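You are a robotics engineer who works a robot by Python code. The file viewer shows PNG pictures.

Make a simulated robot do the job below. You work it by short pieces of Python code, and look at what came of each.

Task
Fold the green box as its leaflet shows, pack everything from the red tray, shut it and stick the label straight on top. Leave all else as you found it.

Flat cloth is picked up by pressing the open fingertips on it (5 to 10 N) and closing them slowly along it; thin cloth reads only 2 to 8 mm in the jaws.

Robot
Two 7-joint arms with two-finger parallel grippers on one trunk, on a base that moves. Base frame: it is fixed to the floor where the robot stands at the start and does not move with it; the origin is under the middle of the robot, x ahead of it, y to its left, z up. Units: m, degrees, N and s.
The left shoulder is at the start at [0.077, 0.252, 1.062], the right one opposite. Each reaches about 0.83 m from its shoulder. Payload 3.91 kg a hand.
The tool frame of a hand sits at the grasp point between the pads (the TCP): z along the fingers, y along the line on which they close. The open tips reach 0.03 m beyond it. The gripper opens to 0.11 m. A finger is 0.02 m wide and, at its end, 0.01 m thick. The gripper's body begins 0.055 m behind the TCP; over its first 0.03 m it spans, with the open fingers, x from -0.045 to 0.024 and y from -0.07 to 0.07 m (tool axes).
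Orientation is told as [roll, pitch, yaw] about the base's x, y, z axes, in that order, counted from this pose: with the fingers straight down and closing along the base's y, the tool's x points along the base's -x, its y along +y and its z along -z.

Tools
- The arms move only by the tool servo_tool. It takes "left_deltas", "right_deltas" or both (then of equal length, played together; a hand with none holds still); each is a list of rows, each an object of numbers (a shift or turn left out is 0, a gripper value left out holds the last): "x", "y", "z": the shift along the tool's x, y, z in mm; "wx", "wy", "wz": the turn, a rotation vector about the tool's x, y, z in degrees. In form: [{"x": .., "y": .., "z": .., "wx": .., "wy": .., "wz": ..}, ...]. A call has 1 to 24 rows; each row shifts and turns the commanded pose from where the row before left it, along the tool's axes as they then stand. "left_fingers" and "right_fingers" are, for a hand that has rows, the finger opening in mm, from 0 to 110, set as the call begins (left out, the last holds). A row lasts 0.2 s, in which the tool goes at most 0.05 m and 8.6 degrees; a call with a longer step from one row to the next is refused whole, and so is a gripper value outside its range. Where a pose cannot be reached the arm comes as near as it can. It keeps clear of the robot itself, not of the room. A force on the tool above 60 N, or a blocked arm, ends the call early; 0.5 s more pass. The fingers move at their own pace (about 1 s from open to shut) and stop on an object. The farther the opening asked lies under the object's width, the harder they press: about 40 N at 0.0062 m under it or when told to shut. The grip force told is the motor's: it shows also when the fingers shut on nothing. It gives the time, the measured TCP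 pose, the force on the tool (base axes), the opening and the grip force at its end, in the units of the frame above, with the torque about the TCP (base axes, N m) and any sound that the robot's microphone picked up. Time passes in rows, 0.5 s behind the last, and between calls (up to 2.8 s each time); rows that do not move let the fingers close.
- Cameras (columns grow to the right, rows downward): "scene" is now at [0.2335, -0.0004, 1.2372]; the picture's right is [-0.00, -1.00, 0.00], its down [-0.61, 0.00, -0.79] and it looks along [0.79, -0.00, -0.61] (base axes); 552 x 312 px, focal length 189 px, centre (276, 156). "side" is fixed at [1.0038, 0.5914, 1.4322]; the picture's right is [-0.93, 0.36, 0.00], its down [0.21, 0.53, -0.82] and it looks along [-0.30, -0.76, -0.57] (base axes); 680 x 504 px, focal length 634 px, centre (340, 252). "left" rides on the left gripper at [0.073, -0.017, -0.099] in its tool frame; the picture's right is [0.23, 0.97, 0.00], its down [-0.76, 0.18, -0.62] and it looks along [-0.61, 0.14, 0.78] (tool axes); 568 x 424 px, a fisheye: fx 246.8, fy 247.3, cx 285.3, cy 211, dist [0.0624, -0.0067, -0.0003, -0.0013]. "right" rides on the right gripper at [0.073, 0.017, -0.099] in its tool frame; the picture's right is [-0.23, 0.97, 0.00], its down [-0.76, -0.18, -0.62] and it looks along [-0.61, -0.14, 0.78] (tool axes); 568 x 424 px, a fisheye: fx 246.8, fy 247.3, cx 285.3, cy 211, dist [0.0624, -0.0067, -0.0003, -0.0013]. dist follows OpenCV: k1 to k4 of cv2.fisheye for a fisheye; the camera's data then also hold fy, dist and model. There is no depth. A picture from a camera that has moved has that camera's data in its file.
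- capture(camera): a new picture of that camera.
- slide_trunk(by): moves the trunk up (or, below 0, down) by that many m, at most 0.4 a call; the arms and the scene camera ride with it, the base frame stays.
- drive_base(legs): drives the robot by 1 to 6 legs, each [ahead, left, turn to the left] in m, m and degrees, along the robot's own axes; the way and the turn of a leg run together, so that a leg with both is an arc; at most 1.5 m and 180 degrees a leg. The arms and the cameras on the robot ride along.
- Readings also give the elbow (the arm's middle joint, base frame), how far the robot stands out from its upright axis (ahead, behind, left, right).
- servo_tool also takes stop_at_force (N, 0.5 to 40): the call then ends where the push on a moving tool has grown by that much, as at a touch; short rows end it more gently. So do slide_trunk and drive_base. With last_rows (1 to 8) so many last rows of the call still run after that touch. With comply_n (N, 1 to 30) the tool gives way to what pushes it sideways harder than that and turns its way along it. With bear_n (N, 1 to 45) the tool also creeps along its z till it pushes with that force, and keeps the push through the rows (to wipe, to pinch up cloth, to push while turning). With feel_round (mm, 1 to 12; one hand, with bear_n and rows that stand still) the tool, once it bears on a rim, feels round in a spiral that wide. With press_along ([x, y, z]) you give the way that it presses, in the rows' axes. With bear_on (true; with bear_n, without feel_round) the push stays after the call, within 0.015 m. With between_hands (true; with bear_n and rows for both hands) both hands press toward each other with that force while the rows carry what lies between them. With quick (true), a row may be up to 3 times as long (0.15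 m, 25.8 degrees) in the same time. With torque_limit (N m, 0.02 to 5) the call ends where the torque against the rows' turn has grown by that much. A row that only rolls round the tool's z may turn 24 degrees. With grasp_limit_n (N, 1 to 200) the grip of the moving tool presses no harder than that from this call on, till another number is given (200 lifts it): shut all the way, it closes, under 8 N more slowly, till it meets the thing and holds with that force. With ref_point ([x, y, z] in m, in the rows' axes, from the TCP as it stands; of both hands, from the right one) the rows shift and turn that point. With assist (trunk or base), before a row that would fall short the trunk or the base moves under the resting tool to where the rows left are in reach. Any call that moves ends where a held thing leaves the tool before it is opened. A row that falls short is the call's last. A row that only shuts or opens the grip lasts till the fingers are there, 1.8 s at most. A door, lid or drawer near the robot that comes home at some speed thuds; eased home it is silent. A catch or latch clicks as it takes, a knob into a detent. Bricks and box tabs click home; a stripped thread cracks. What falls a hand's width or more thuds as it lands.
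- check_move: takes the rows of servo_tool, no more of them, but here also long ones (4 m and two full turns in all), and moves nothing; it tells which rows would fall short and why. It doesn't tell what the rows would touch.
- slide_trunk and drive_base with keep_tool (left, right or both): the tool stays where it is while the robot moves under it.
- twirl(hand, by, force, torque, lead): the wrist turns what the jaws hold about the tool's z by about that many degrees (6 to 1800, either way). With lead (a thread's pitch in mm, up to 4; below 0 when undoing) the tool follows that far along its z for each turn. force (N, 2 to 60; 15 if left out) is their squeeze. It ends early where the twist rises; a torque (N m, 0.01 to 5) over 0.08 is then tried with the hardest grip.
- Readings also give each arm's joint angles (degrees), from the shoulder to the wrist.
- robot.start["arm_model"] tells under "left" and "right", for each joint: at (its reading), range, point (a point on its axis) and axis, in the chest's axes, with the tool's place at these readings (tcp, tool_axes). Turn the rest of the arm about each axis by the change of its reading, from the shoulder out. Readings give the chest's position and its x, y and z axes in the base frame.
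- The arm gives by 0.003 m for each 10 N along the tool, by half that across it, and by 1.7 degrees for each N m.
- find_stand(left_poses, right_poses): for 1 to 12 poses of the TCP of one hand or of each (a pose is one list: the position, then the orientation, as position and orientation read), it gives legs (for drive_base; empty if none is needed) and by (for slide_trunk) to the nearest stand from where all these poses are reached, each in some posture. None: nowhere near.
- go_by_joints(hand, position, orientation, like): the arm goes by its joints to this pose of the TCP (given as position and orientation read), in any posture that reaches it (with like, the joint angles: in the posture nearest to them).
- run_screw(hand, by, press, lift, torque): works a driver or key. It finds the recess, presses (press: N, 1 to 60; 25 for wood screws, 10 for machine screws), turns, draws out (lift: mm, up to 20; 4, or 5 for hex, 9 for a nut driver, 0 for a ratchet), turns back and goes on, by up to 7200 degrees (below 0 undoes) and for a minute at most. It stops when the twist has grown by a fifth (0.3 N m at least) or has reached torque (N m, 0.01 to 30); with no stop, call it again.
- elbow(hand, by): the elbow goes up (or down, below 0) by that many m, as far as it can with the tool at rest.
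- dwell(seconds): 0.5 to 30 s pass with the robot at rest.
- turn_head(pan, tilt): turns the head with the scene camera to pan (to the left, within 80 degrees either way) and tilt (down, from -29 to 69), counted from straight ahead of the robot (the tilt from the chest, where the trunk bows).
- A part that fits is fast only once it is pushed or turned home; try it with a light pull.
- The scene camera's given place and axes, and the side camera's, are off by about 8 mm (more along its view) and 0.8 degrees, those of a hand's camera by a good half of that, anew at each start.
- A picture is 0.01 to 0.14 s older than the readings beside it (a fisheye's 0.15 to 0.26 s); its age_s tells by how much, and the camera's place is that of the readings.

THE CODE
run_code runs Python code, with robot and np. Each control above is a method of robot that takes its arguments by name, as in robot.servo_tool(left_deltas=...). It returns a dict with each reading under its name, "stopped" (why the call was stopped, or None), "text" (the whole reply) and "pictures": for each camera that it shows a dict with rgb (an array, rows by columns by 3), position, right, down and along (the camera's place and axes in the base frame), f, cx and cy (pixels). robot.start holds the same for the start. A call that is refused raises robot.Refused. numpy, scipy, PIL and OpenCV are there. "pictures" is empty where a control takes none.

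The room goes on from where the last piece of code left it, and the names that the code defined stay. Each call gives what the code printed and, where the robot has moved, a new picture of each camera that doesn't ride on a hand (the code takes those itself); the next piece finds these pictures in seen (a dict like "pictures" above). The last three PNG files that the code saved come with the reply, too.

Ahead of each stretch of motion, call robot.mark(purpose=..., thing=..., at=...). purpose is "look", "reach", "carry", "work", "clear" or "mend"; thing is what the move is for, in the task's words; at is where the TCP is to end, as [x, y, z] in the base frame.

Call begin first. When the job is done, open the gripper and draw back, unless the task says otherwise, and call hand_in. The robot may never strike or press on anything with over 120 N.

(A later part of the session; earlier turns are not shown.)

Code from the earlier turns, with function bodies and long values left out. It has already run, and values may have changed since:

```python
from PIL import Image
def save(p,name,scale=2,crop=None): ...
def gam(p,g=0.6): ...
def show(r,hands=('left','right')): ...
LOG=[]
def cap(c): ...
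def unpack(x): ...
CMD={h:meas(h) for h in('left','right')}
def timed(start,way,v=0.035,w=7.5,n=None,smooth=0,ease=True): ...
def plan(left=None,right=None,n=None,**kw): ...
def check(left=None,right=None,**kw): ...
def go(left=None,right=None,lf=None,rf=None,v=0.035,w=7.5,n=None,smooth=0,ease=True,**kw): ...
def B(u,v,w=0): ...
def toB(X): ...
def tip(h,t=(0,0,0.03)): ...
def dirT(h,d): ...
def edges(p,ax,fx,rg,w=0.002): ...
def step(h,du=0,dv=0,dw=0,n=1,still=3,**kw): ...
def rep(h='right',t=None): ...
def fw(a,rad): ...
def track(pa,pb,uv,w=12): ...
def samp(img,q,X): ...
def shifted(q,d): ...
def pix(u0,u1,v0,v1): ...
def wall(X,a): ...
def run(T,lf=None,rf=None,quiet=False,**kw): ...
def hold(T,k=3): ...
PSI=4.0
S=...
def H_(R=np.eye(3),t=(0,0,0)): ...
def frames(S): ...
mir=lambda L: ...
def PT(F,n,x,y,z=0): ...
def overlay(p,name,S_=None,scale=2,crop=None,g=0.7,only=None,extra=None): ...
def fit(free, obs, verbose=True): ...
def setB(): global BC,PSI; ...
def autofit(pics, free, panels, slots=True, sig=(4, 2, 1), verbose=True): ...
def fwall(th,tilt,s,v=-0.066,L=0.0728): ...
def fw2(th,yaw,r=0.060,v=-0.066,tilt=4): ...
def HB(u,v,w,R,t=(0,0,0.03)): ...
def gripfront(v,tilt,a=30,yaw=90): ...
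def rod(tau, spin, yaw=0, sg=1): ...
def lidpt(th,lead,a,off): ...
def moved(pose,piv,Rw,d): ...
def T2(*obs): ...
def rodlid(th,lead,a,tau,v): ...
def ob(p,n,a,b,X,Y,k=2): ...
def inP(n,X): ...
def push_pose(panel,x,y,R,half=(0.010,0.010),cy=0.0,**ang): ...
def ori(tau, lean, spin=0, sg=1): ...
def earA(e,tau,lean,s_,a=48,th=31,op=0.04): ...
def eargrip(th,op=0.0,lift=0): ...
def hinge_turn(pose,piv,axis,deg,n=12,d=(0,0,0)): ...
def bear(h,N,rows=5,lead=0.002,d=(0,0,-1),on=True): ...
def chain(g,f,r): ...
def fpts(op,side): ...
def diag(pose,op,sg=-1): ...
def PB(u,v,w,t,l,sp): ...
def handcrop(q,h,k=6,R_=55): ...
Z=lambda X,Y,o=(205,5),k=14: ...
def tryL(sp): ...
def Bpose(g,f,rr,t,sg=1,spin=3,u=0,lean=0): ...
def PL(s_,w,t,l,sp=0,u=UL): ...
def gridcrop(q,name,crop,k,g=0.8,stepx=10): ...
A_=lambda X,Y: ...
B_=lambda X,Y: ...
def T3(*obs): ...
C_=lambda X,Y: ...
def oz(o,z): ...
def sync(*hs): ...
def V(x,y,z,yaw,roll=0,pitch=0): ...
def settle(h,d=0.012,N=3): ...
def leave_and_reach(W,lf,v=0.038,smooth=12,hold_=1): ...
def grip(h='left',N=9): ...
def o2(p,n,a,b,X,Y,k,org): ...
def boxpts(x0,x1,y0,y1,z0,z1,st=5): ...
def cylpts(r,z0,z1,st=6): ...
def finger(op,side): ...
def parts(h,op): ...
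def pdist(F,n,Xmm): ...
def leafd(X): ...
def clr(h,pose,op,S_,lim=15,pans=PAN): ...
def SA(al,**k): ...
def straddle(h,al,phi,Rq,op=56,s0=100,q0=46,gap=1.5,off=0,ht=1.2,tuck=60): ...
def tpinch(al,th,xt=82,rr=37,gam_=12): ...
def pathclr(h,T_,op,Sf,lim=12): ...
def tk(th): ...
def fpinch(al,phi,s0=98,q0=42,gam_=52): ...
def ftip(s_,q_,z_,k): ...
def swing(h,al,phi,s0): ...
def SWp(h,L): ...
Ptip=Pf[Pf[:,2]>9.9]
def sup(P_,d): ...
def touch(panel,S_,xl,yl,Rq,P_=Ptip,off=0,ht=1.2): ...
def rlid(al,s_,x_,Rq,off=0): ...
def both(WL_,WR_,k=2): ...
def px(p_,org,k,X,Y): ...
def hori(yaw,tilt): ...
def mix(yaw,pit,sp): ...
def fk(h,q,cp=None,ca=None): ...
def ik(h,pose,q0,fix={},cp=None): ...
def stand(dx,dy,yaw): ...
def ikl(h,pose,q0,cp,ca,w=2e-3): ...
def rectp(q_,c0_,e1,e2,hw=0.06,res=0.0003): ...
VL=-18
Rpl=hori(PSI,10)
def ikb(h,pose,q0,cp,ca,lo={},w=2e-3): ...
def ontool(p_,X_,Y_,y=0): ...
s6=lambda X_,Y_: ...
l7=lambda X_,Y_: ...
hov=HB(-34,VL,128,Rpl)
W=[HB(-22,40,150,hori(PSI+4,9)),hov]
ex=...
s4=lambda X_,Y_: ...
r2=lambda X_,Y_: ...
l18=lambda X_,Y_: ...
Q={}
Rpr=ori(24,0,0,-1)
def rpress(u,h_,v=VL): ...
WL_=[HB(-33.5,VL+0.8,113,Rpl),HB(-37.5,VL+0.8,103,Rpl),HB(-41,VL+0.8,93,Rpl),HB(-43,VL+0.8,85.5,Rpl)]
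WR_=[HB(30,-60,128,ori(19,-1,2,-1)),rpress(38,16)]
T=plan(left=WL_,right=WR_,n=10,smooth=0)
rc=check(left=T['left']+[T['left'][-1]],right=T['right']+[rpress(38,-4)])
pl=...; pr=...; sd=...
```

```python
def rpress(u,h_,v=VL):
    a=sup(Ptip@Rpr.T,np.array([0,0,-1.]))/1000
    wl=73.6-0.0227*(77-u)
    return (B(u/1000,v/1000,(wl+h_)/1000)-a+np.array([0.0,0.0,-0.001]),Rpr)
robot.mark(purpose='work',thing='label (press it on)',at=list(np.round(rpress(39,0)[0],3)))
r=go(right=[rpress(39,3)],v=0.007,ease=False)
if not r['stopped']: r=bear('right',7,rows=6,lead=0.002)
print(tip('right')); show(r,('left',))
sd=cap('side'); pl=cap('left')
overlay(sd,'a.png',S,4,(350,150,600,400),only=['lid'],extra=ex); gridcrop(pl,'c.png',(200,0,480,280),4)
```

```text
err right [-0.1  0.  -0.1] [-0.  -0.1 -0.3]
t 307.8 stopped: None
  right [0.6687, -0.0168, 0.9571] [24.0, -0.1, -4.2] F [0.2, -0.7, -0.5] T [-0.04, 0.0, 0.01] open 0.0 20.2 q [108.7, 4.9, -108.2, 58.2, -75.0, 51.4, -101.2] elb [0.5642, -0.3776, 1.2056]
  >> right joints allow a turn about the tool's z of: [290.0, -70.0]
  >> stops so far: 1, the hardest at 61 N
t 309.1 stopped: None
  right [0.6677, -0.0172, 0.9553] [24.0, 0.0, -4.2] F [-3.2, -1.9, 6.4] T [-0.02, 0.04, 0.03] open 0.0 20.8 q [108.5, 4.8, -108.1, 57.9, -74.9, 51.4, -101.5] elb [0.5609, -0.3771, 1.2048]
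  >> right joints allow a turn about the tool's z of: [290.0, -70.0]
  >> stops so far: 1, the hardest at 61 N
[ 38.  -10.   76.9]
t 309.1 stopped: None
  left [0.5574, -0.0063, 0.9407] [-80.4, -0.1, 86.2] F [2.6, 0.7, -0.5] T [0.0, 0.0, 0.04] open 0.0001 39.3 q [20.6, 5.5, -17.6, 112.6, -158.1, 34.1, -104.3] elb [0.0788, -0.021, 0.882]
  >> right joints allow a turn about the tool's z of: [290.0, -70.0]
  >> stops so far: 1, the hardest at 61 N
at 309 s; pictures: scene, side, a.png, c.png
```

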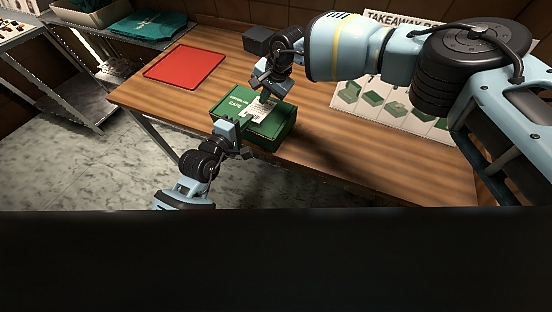

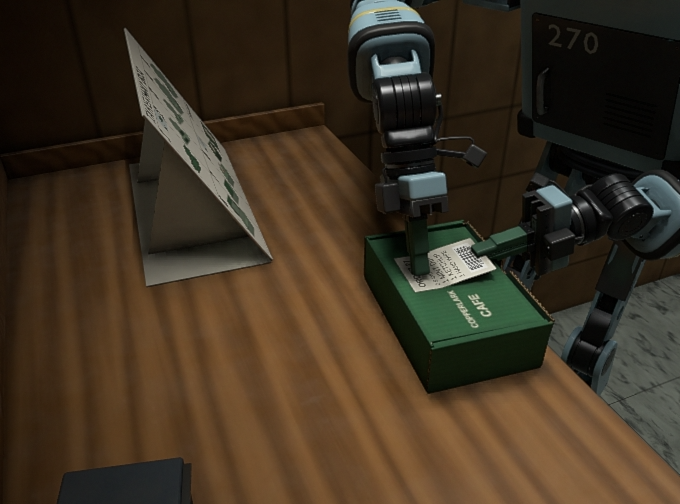

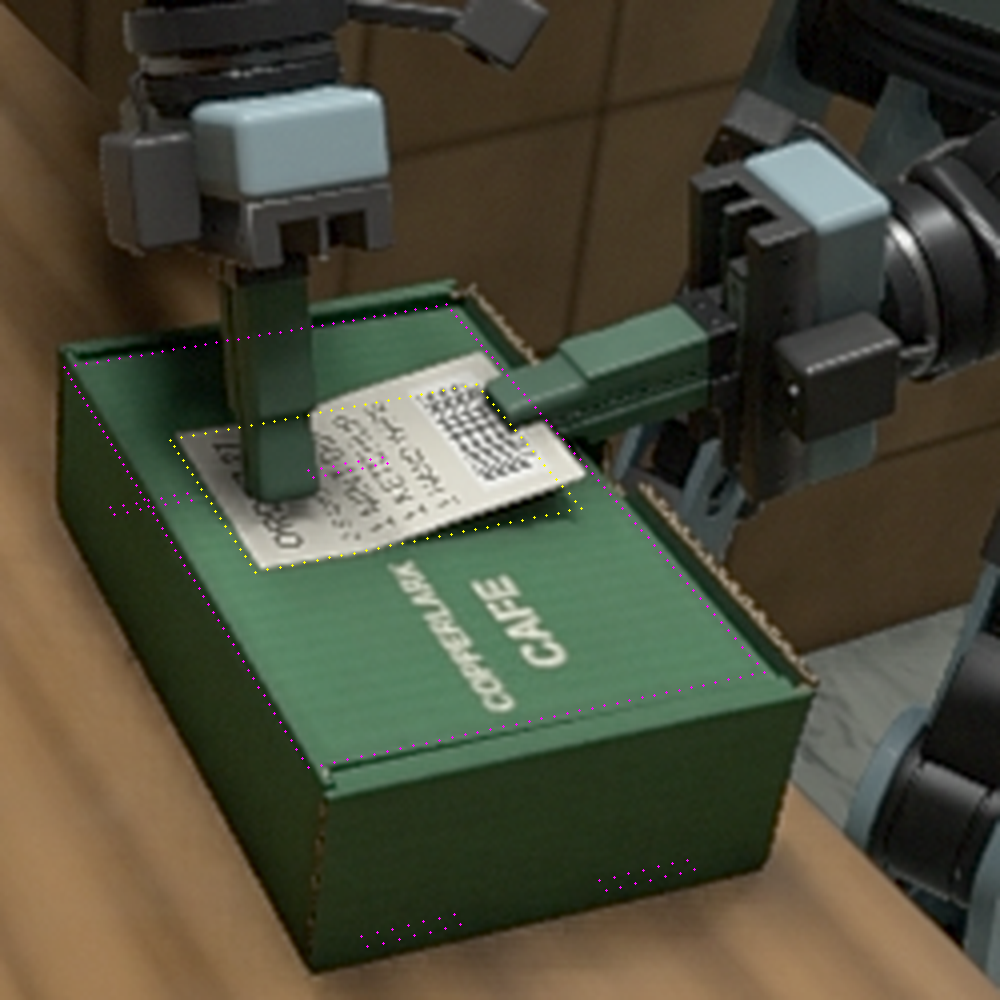

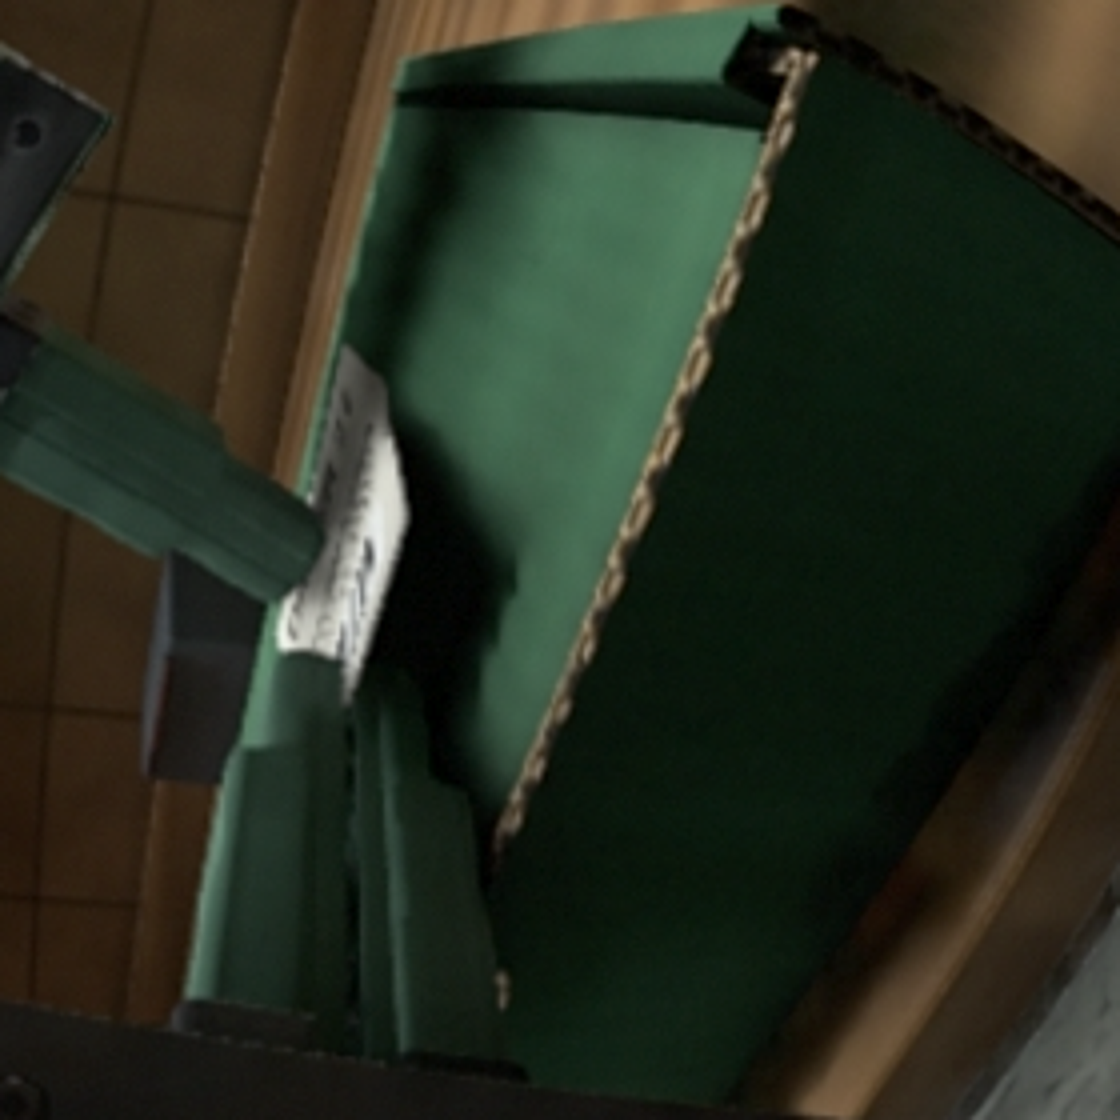

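```python
c0=CMD['left']; zt=c0[1][:,2]
u1=(c0[0]+[0,0,0.004]+zt*0.0005,c0[1]); u2=(u1[0]-zt*0.022,c0[1]); u3=(u1[0]-zt*0.05+[0,0,0.006],c0[1])
TL=[u1,u1,u1]+timed(u1,[u2,u3],v=0.012)
rc=check(left=TL)
if 'every row' in rc['text']:
    robot.mark(purpose='clear',thing='label',at=list(np.round(u3[0],3)))
    r=run({'left':TL},lf=8); show(r,('right',))
    sd=cap('side'); pl=cap('left'); pr=cap('right')
    overlay(sd,'a.png',S,4,(350,150,600,400),only=['lid'],extra=ex); gridcrop(pl,'c.png',(200,0,480,280),4)
```

```text
every row is in reach
  err left [ 0.3 -2.5  0.8] [ 0.1 -0.4  0.1]
t 311.5 stopped: None
  left [0.5095, -0.0038, 0.9611] [-80.4, -0.1, 86.2] F [0.2, 0.4, 0.3] T [-0.02, -0.01, 0.0] open 0.0082 0.0 q [14.1, 8.9, -15.4, 123.6, -157.6, 37.9, -102.7] elb [0.0379, -0.0199, 0.8789]
  >> left joints allow a turn about the tool's z of: [80.0, -30.0]
  >> stops so far: 1, the hardest at 61 N
t 311.5 stopped: None
  right [0.6676, -0.0172, 0.9553] [24.2, -0.2, -4.3] F [-1.4, -2.2, 6.8] T [0.0, -0.05, 0.01] open 0.0 20.7 q [108.5, 4.9, -108.2, 58.2, -75.2, 51.1, -101.2] elb [0.5645, -0.3785, 1.2018]
  >> left joints allow a turn about the tool's z of: [80.0, -30.0]
  >> stops so far: 1, the hardest at 61 N
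at 311 s; pictures: scene, side, a.png, c.png
```

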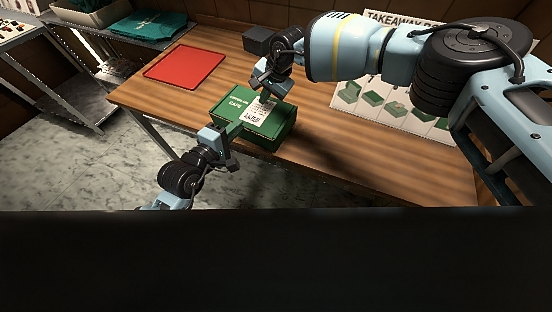

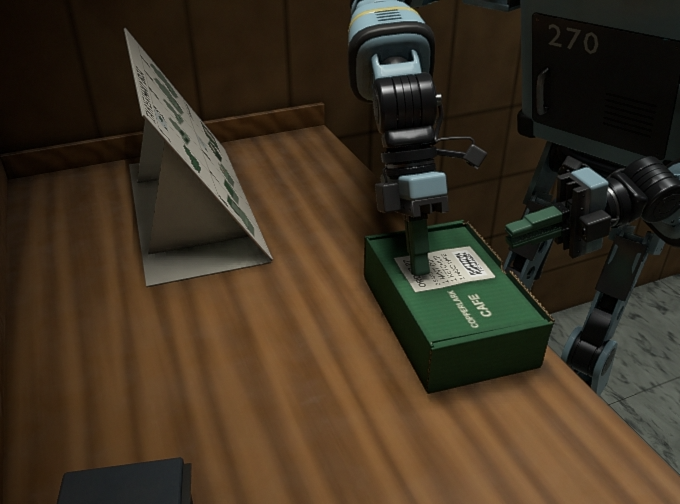

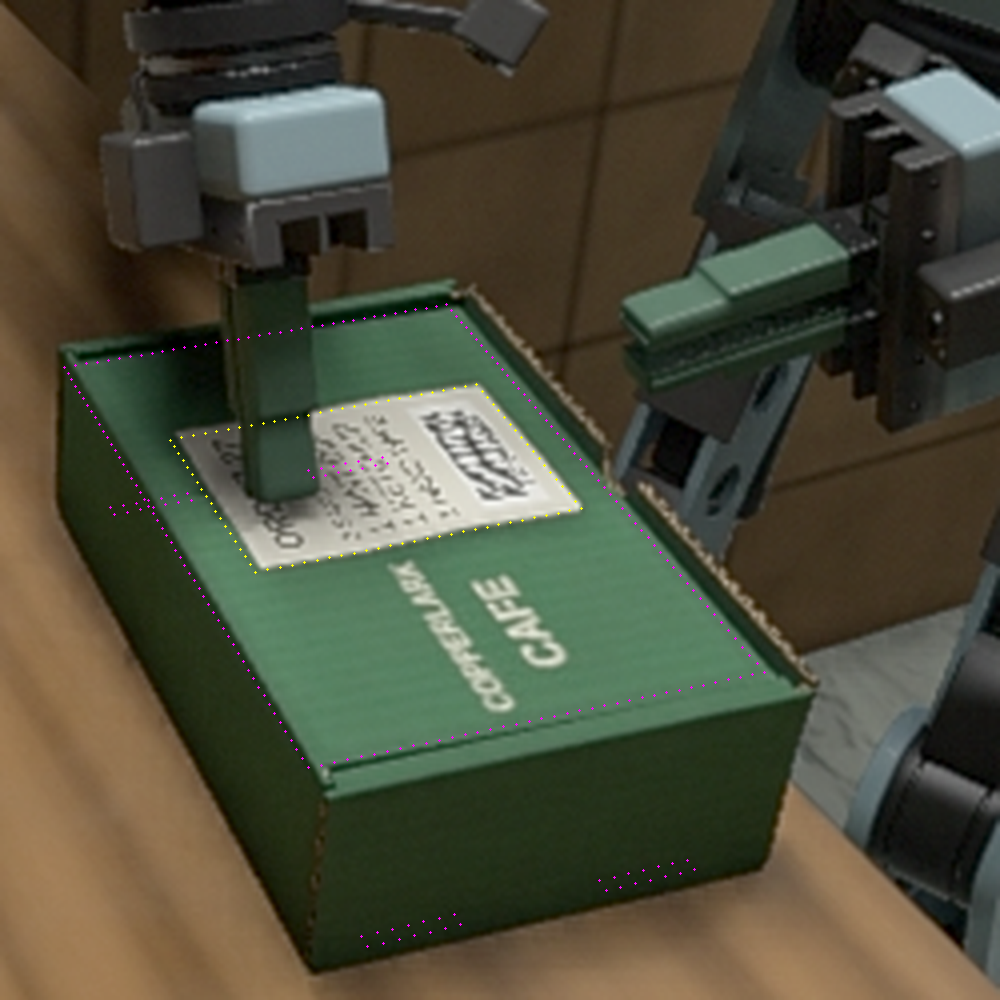

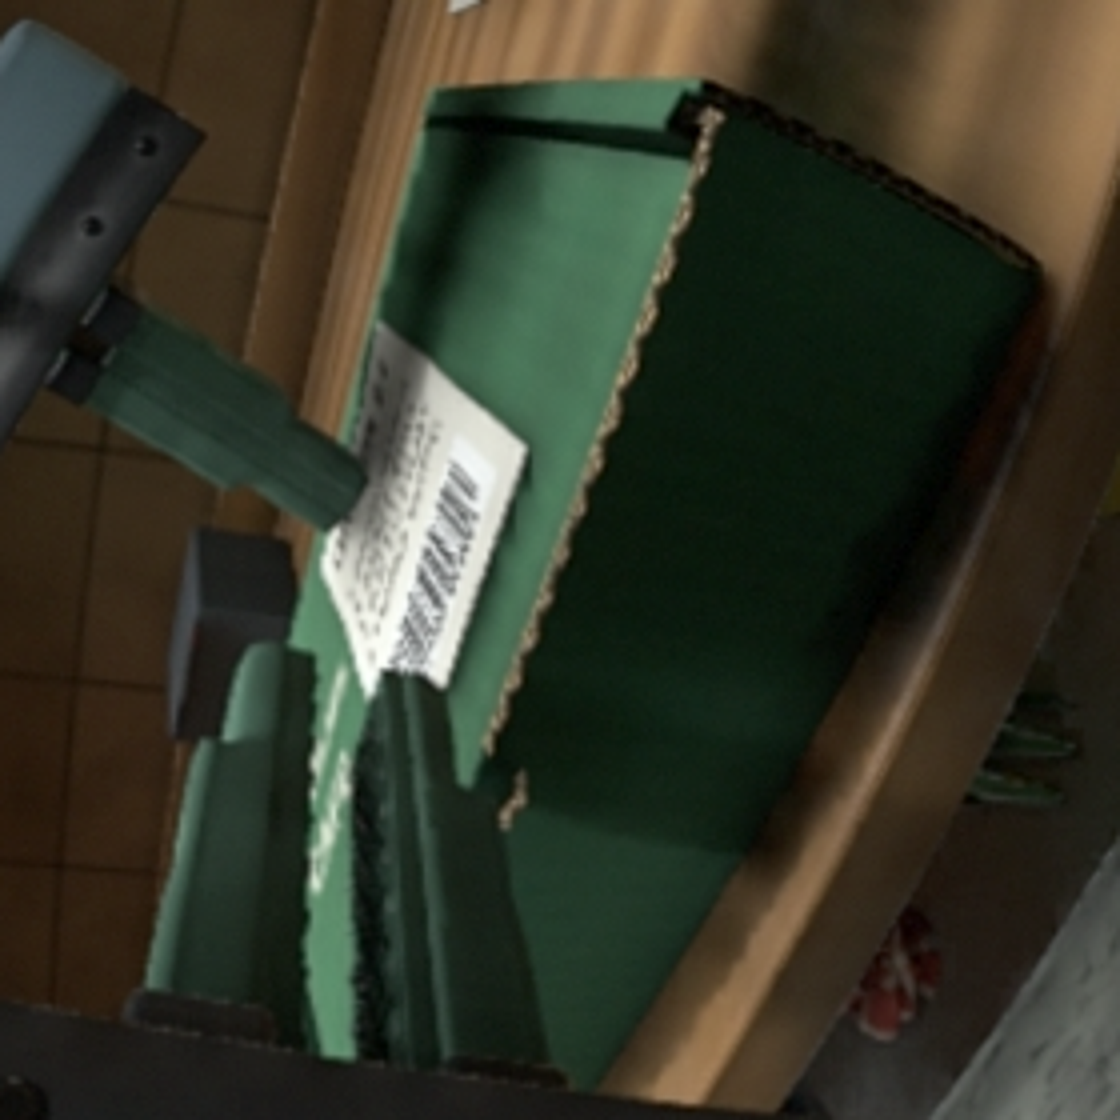

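```python
Lr=HB(-112,75,125,hori(PSI,8))
WR_=[rpress(38,7),rpress(2,7),rpress(0.5,1.5)]
T=plan(left=[Lr],right=WR_,v=0.014,smooth=2)
rc=check(left=T['left'],right=T['right']); rc2=check(right=[rpress(-39,7),rpress(-39,-4)])
if 'every row' in rc['text'] and 'every row' in rc2['text']:
    robot.mark(purpose='work',thing='label (press it on)',at=list(np.round(rpress(0,0)[0],3)))
    r=run(T,lf=60)
    if not r['stopped']: r=bear('right',8,rows=6,lead=0.002,on=False)
    print(tip('right'))
    if not r['stopped']:
        robot.mark(purpose='work',thing='label (press it on)',at=list(np.round(rpress(-39,0)[0],3)))
        r=go(right=[rpress(0,7),rpress(-38,7),rpress(-39.5,1.5)],v=0.014,smooth=2)
        if not r['stopped']: r=bear('right',8,rows=6,lead=0.002,on=False)
        print(tip('right'))
    sd=cap('side'); pl=cap('left'); pr=cap('right')
    overlay(sd,'a.png',S,4,(350,150,600,400),only=['lid'],extra=ex); save(gam(pl,0.8),'c.png',2)
```

```text
every row is in reach
every row is in reach
  err left [ 0.5  0.1 -0.5] [ 0.1 -0.   0.1]
  err right [-0.1  0.3  0.9] [ 0.3 -0.2  0.2]
t 313.4 stopped: None
  left [0.4957, 0.0922, 0.9797] [-82.0, -0.1, 86.2] F [-0.1, 0.0, -0.4] T [0.0, 0.02, 0.01] open 0.0603 0.0 q [17.5, 23.8, -8.1, 120.9, -139.2, 33.4, -103.8] elb [0.0199, 0.0675, 0.9014]
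  right [0.6303, -0.0139, 0.9557] [24.3, -0.2, -3.7] F [1.4, 0.4, 2.9] T [0.02, -0.08, 0.05] open 0.0 20.6 q [110.6, 5.9, -110.5, 67.6, -78.9, 48.2, -92.1] elb [0.569, -0.3795, 1.2131]
  >> left joints allow a turn about the tool's z of: [100.0, -90.0]
  >> right joints allow a turn about the tool's z of: [290.0, -80.0]
  >> stops so far: 1, the hardest at 61 N
t 314.8 stopped: None
  right [0.6302, -0.014, 0.9553] [24.5, -0.4, -3.9] F [1.3, 1.2, 7.8] T [0.06, -0.06, 0.01] open 0.0 20.5 q [110.5, 5.9, -110.5, 67.7, -79.2, 48.0, -92.0] elb [0.569, -0.3795, 1.2131]
  >> right joints allow a turn about the tool's z of: [290.0, -80.0]
  >> stops so far: 1, the hardest at 61 N
[ 0.5 -9.1 77. ]
  err right [ 0.9 -2.2 -0.8] [-0.4  0.2  0. ]
t 316.1 stopped: None
  right [0.5914, -0.0136, 0.9531] [23.6, 0.2, -3.9] F [1.1, 0.2, 2.7] T [0.0, -0.06, -0.02] open 0.0 20.3 q [112.4, 5.3, -112.0, 74.8, -82.1, 47.0, -83.1] elb [0.5684, -0.382, 1.2272]
  >> right joints allow a turn about the tool's z of: [280.0, -90.0]
  >> stops so far: 1, the hardest at 61 N
t 317.4 stopped: None
  right [0.5912, -0.0136, 0.9527] [23.6, 0.1, -3.9] F [2.0, -1.3, 7.4] T [-0.05, -0.08, -0.01] open 0.0 21.0 q [112.4, 5.3, -112.1, 74.8, -82.4, 46.9, -82.8] elb [0.5684, -0.382, 1.2272]
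  >> right joints allow a turn about the tool's z of: [280.0, -90.0]
  >> stops so far: 1, the hardest at 61 N
[-38.7 -11.9  74.2]
at 317 s; pictures: scene, side, a.png, c.png
```

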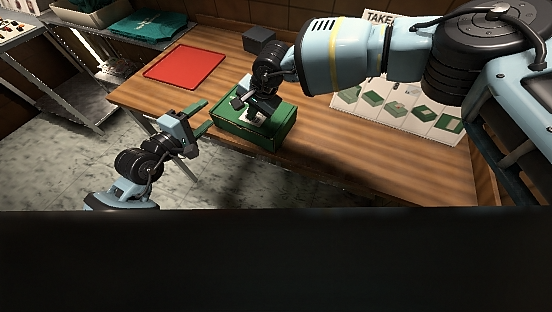

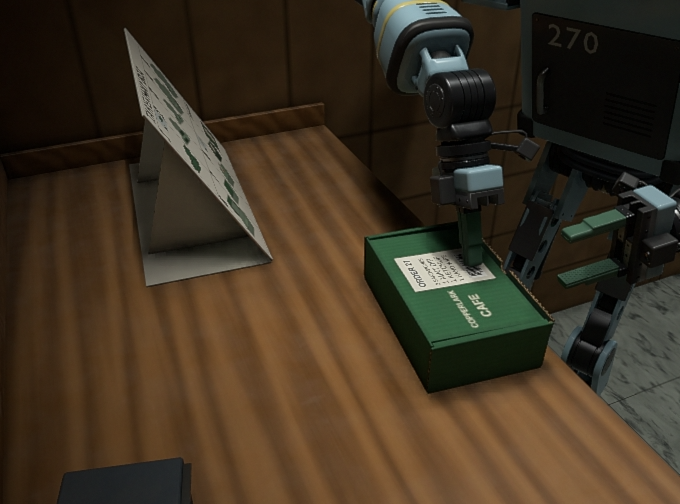

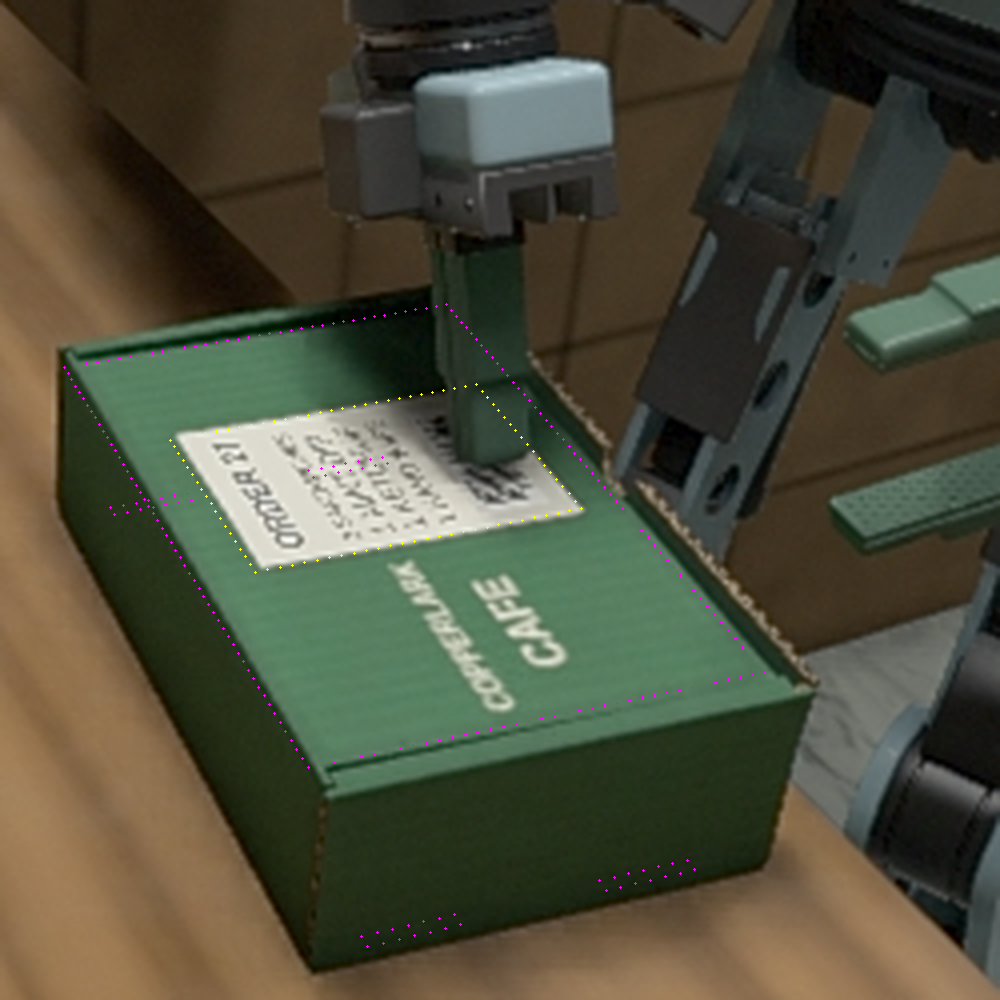

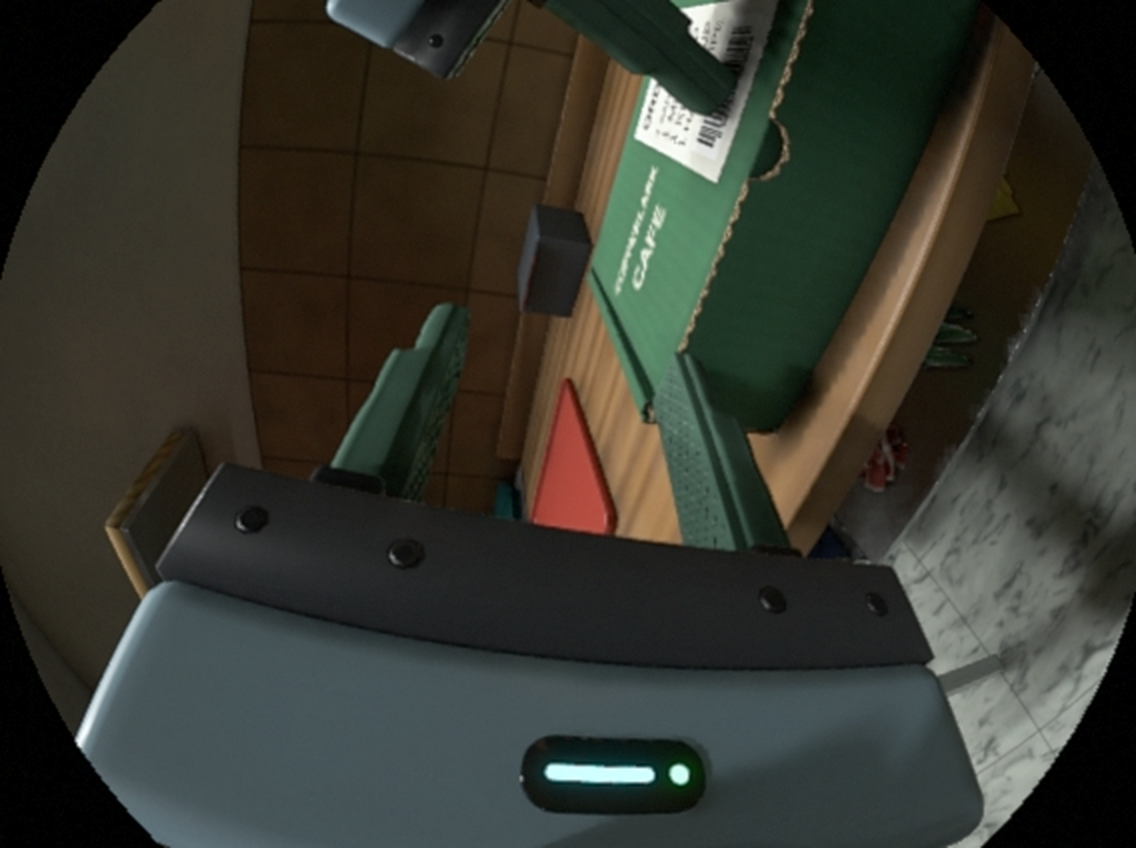

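```python
Rend=HB(-45,-120,190,ori(16,-3,0,-1)); Lend=HB(-165,140,155,hori(PSI+3,8))
up=rpress(-40,30,VL-8)
rc=check(left=[CMD['left'],Lend],right=[up,Rend])
if 'every row' in rc['text']:
    robot.mark(purpose='clear',thing='label and green box',at=list(np.round(Rend[0],3)))
    r=go(right=[up],v=0.016,ease=False)
    r=go(left=[Lend],right=[Rend],v=0.03,rf=60)
    sd=cap('side'); pl=cap('left'); pr=cap('right'); sc=cap('scene')
    gridcrop(sd,'a.png',(350,200,570,400),5); save(gam(pl,0.8),'c.png',2); save(gam(pr,0.9),'b.png',2)
```

```text
every row is in reach
  err right [-0.6 -0.   1.4] [0.  0.3 0.1]
t 318.5 stopped: None
  right [0.5888, -0.0194, 0.9838] [24.0, 0.3, -3.8] F [0.2, -0.3, 0.0] T [0.0, -0.01, 0.03] open 0.0 20.5 q [115.4, 7.5, -110.7, 78.6, -81.8, 48.4, -81.6] elb [0.5689, -0.3914, 1.2444]
  >> right joints allow a turn about the tool's z of: [280.0, -90.0]
  >> stops so far: 1, the hardest at 61 N
  err left [-1.7 -1.5  0. ] [-0.2 -0.3 -0.3]
  err right [ 0.5 -1.4 -0.7] [0.1 0.5 0.1]
t 320.2 stopped: None
  left [0.445, 0.1575, 1.0102] [-82.3, 0.2, 88.8] F [0.3, 0.8, 0.0] T [-0.03, 0.0, 0.03] open 0.0603 0.1 q [12.1, 34.6, 2.4, 124.4, -127.8, 31.9, -102.7] elb [-0.0298, 0.1098, 0.9357]
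  right [0.5767, -0.1186, 1.0691] [16.1, -2.5, -3.8] F [0.3, -0.8, -0.1] T [-0.01, 0.0, -0.02] open 0.0604 0.1 q [129.9, 20.0, -110.6, 98.5, -77.2, 60.0, -77.0] elb [0.5728, -0.4689, 1.3232]
  >> left joints allow a turn about the tool's z of: [120.0, -170.0]
  >> right joints allow a turn about the tool's z of: [280.0, -90.0]
  >> stops so far: 1, the hardest at 61 N
at 320 s; pictures: scene, side, a.png, c.png, b.png
```

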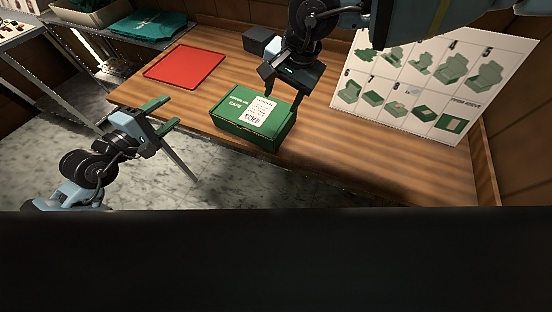

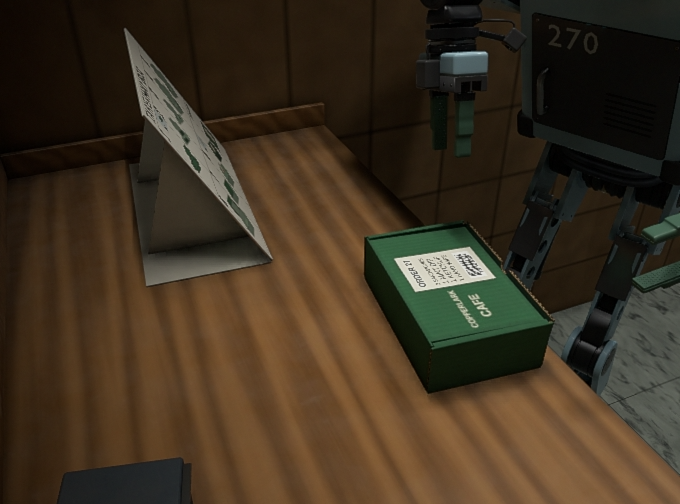

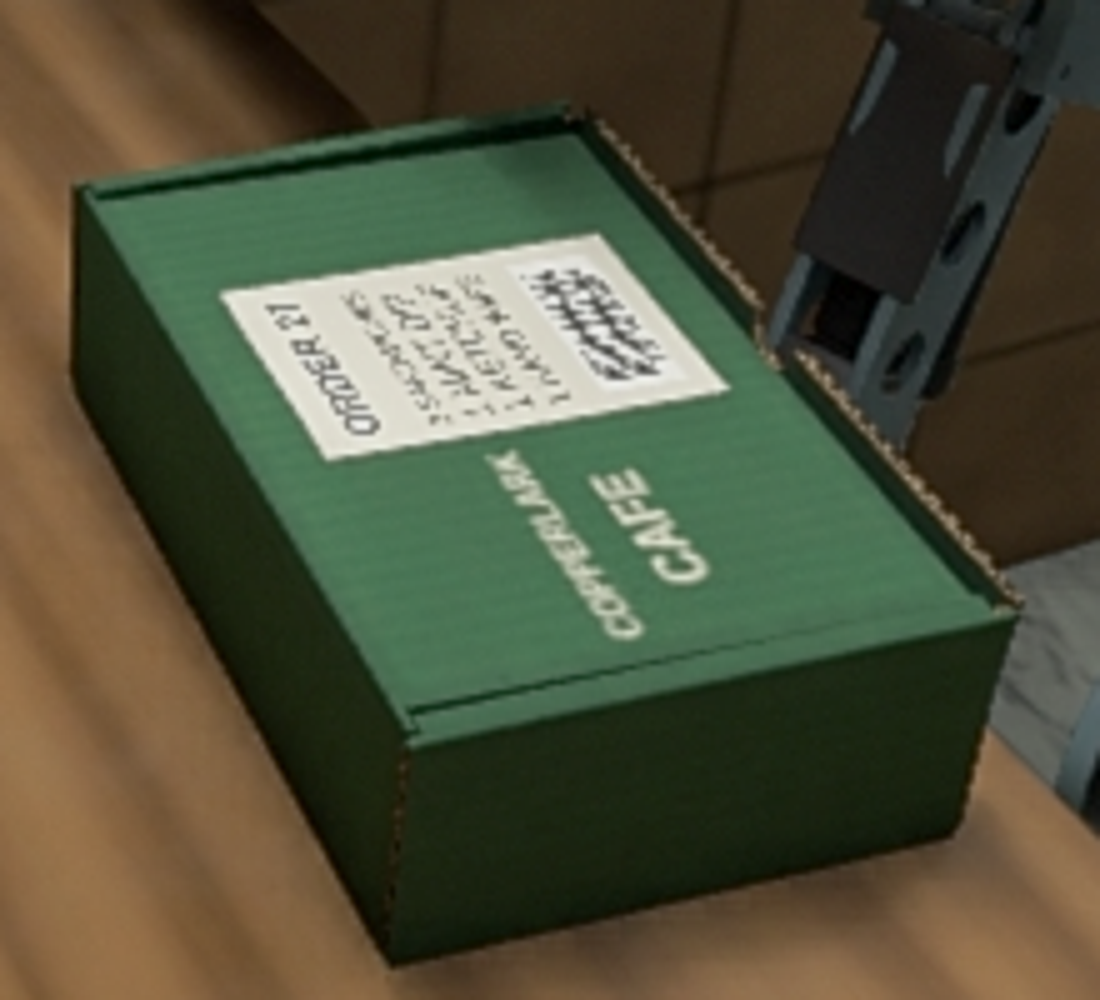

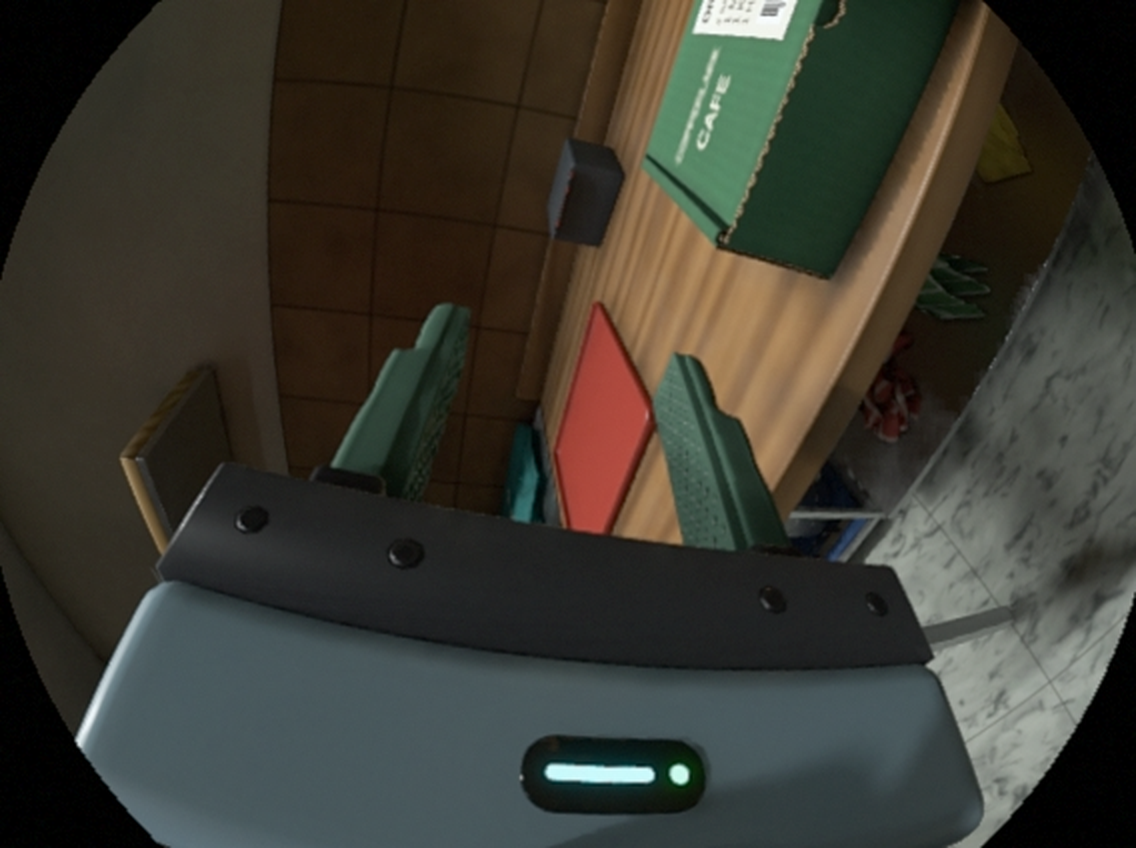

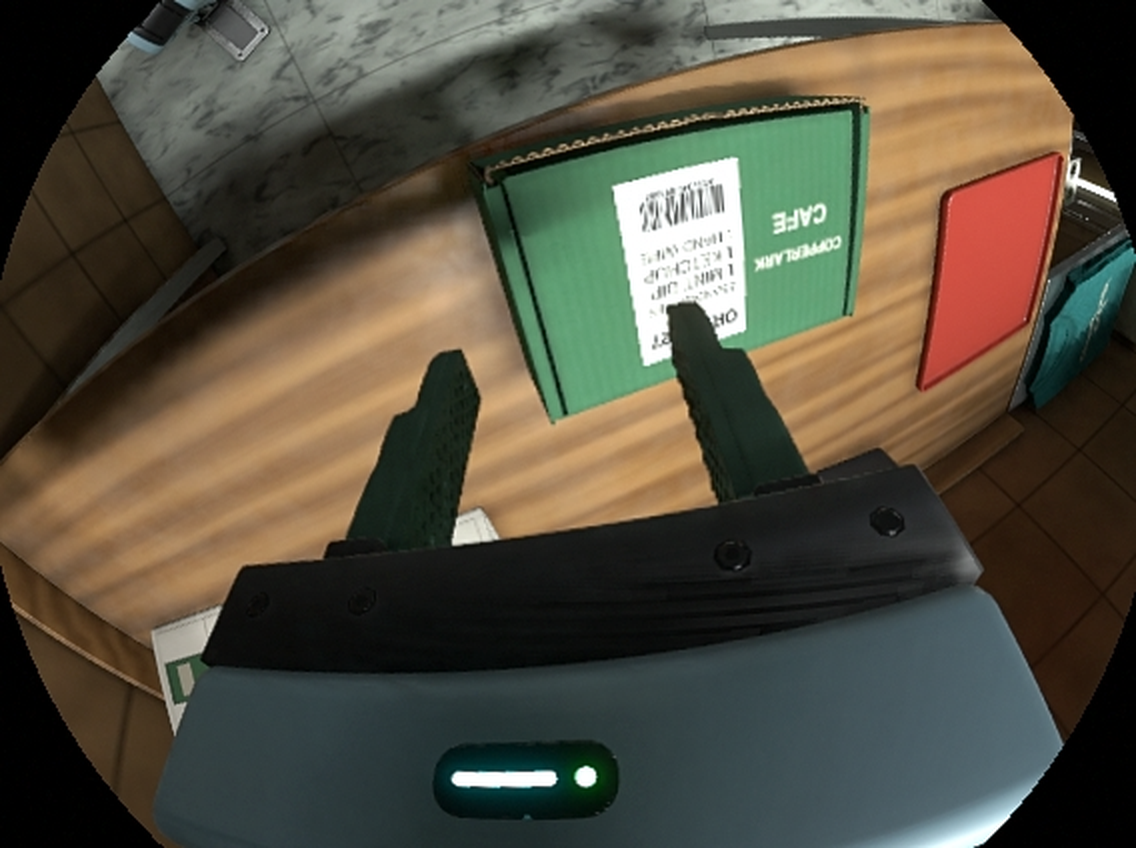

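```python
s5=lambda X_,Y_:(sd,350+X_/5,200+Y_/5); r2=lambda X_,Y_:(pr,X_/2,Y_/2)
Q={}
for nm,o_ in dict(FR=[s5(598,233),r2(613,185)],FL=[s5(731,390),r2(738,157)],BL=[s5(328,462),r2(746,331)],BR=[s5(220,293),r2(644,365)],
                  wFL=[s5(1012,617),r2(870,106)],wBL=[s5(411,748),r2(853,316)],wBR=[s5(74,188),r2(553,422)],wFR=[s5(566,101),r2(481,187)]).items():
    X,e=T3(*o_); Q[nm]=toB(X)*1000; print(nm,Q[nm].round(1))
ang=lambda a,b: round(float(np.degrees(np.arctan2(*(Q[b]-Q[a])[[1,0]]))),1)
print('label edges',ang('FL','BL'),ang('FR','BR'),'box edges',ang('wFL','wBL'),ang('wFR','wBR'),'centre',np.mean([Q[k] for k in('FR','FL','BL','BR')],0).round(1))
print('tray now',[oz((pr,u/2,v/2),0.865).round(3) for u,v in [(943,192),(920,390),(1062,154)]])
Image.fromarray(np.hstack([LOG[1]['rgb'],sd['rgb']])).save('a.png')
```

```text
FR [-58.1 -56.5  71.2]
FL [-58.2  19.6  70.6]
BL [55.7 19.4 72.8]
BR [ 55.  -56.4  73.5]
wFL [-77.7 122.1  72.2]
wBL [ 76.7 120.7  71.1]
wBR [  75.2 -121.    71.1]
wFR [ -77.3 -120.4   74.1]
label edges -0.1 0.0 box edges -0.5 -0.2 centre [ -1.4 -18.5  72. ]
tray now [array([0.671, 0.301, 0.865]), array([0.926, 0.316, 0.865]), array([0.666, 0.567, 0.865])]
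at 320 s; pictures: a.png
```

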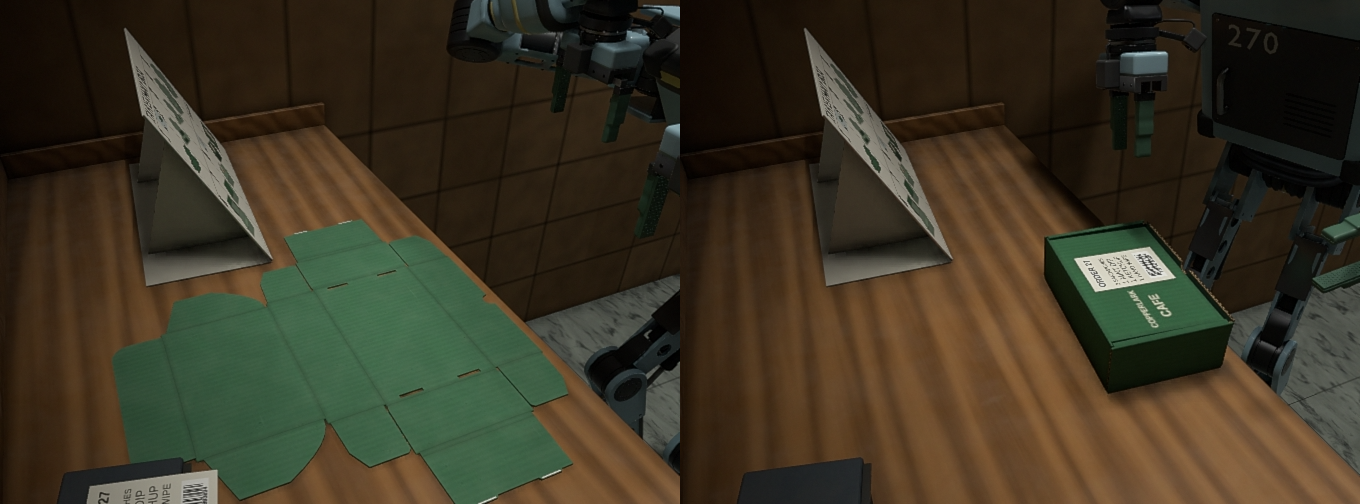

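Request:
hand_in()

```text
Handed in.
```

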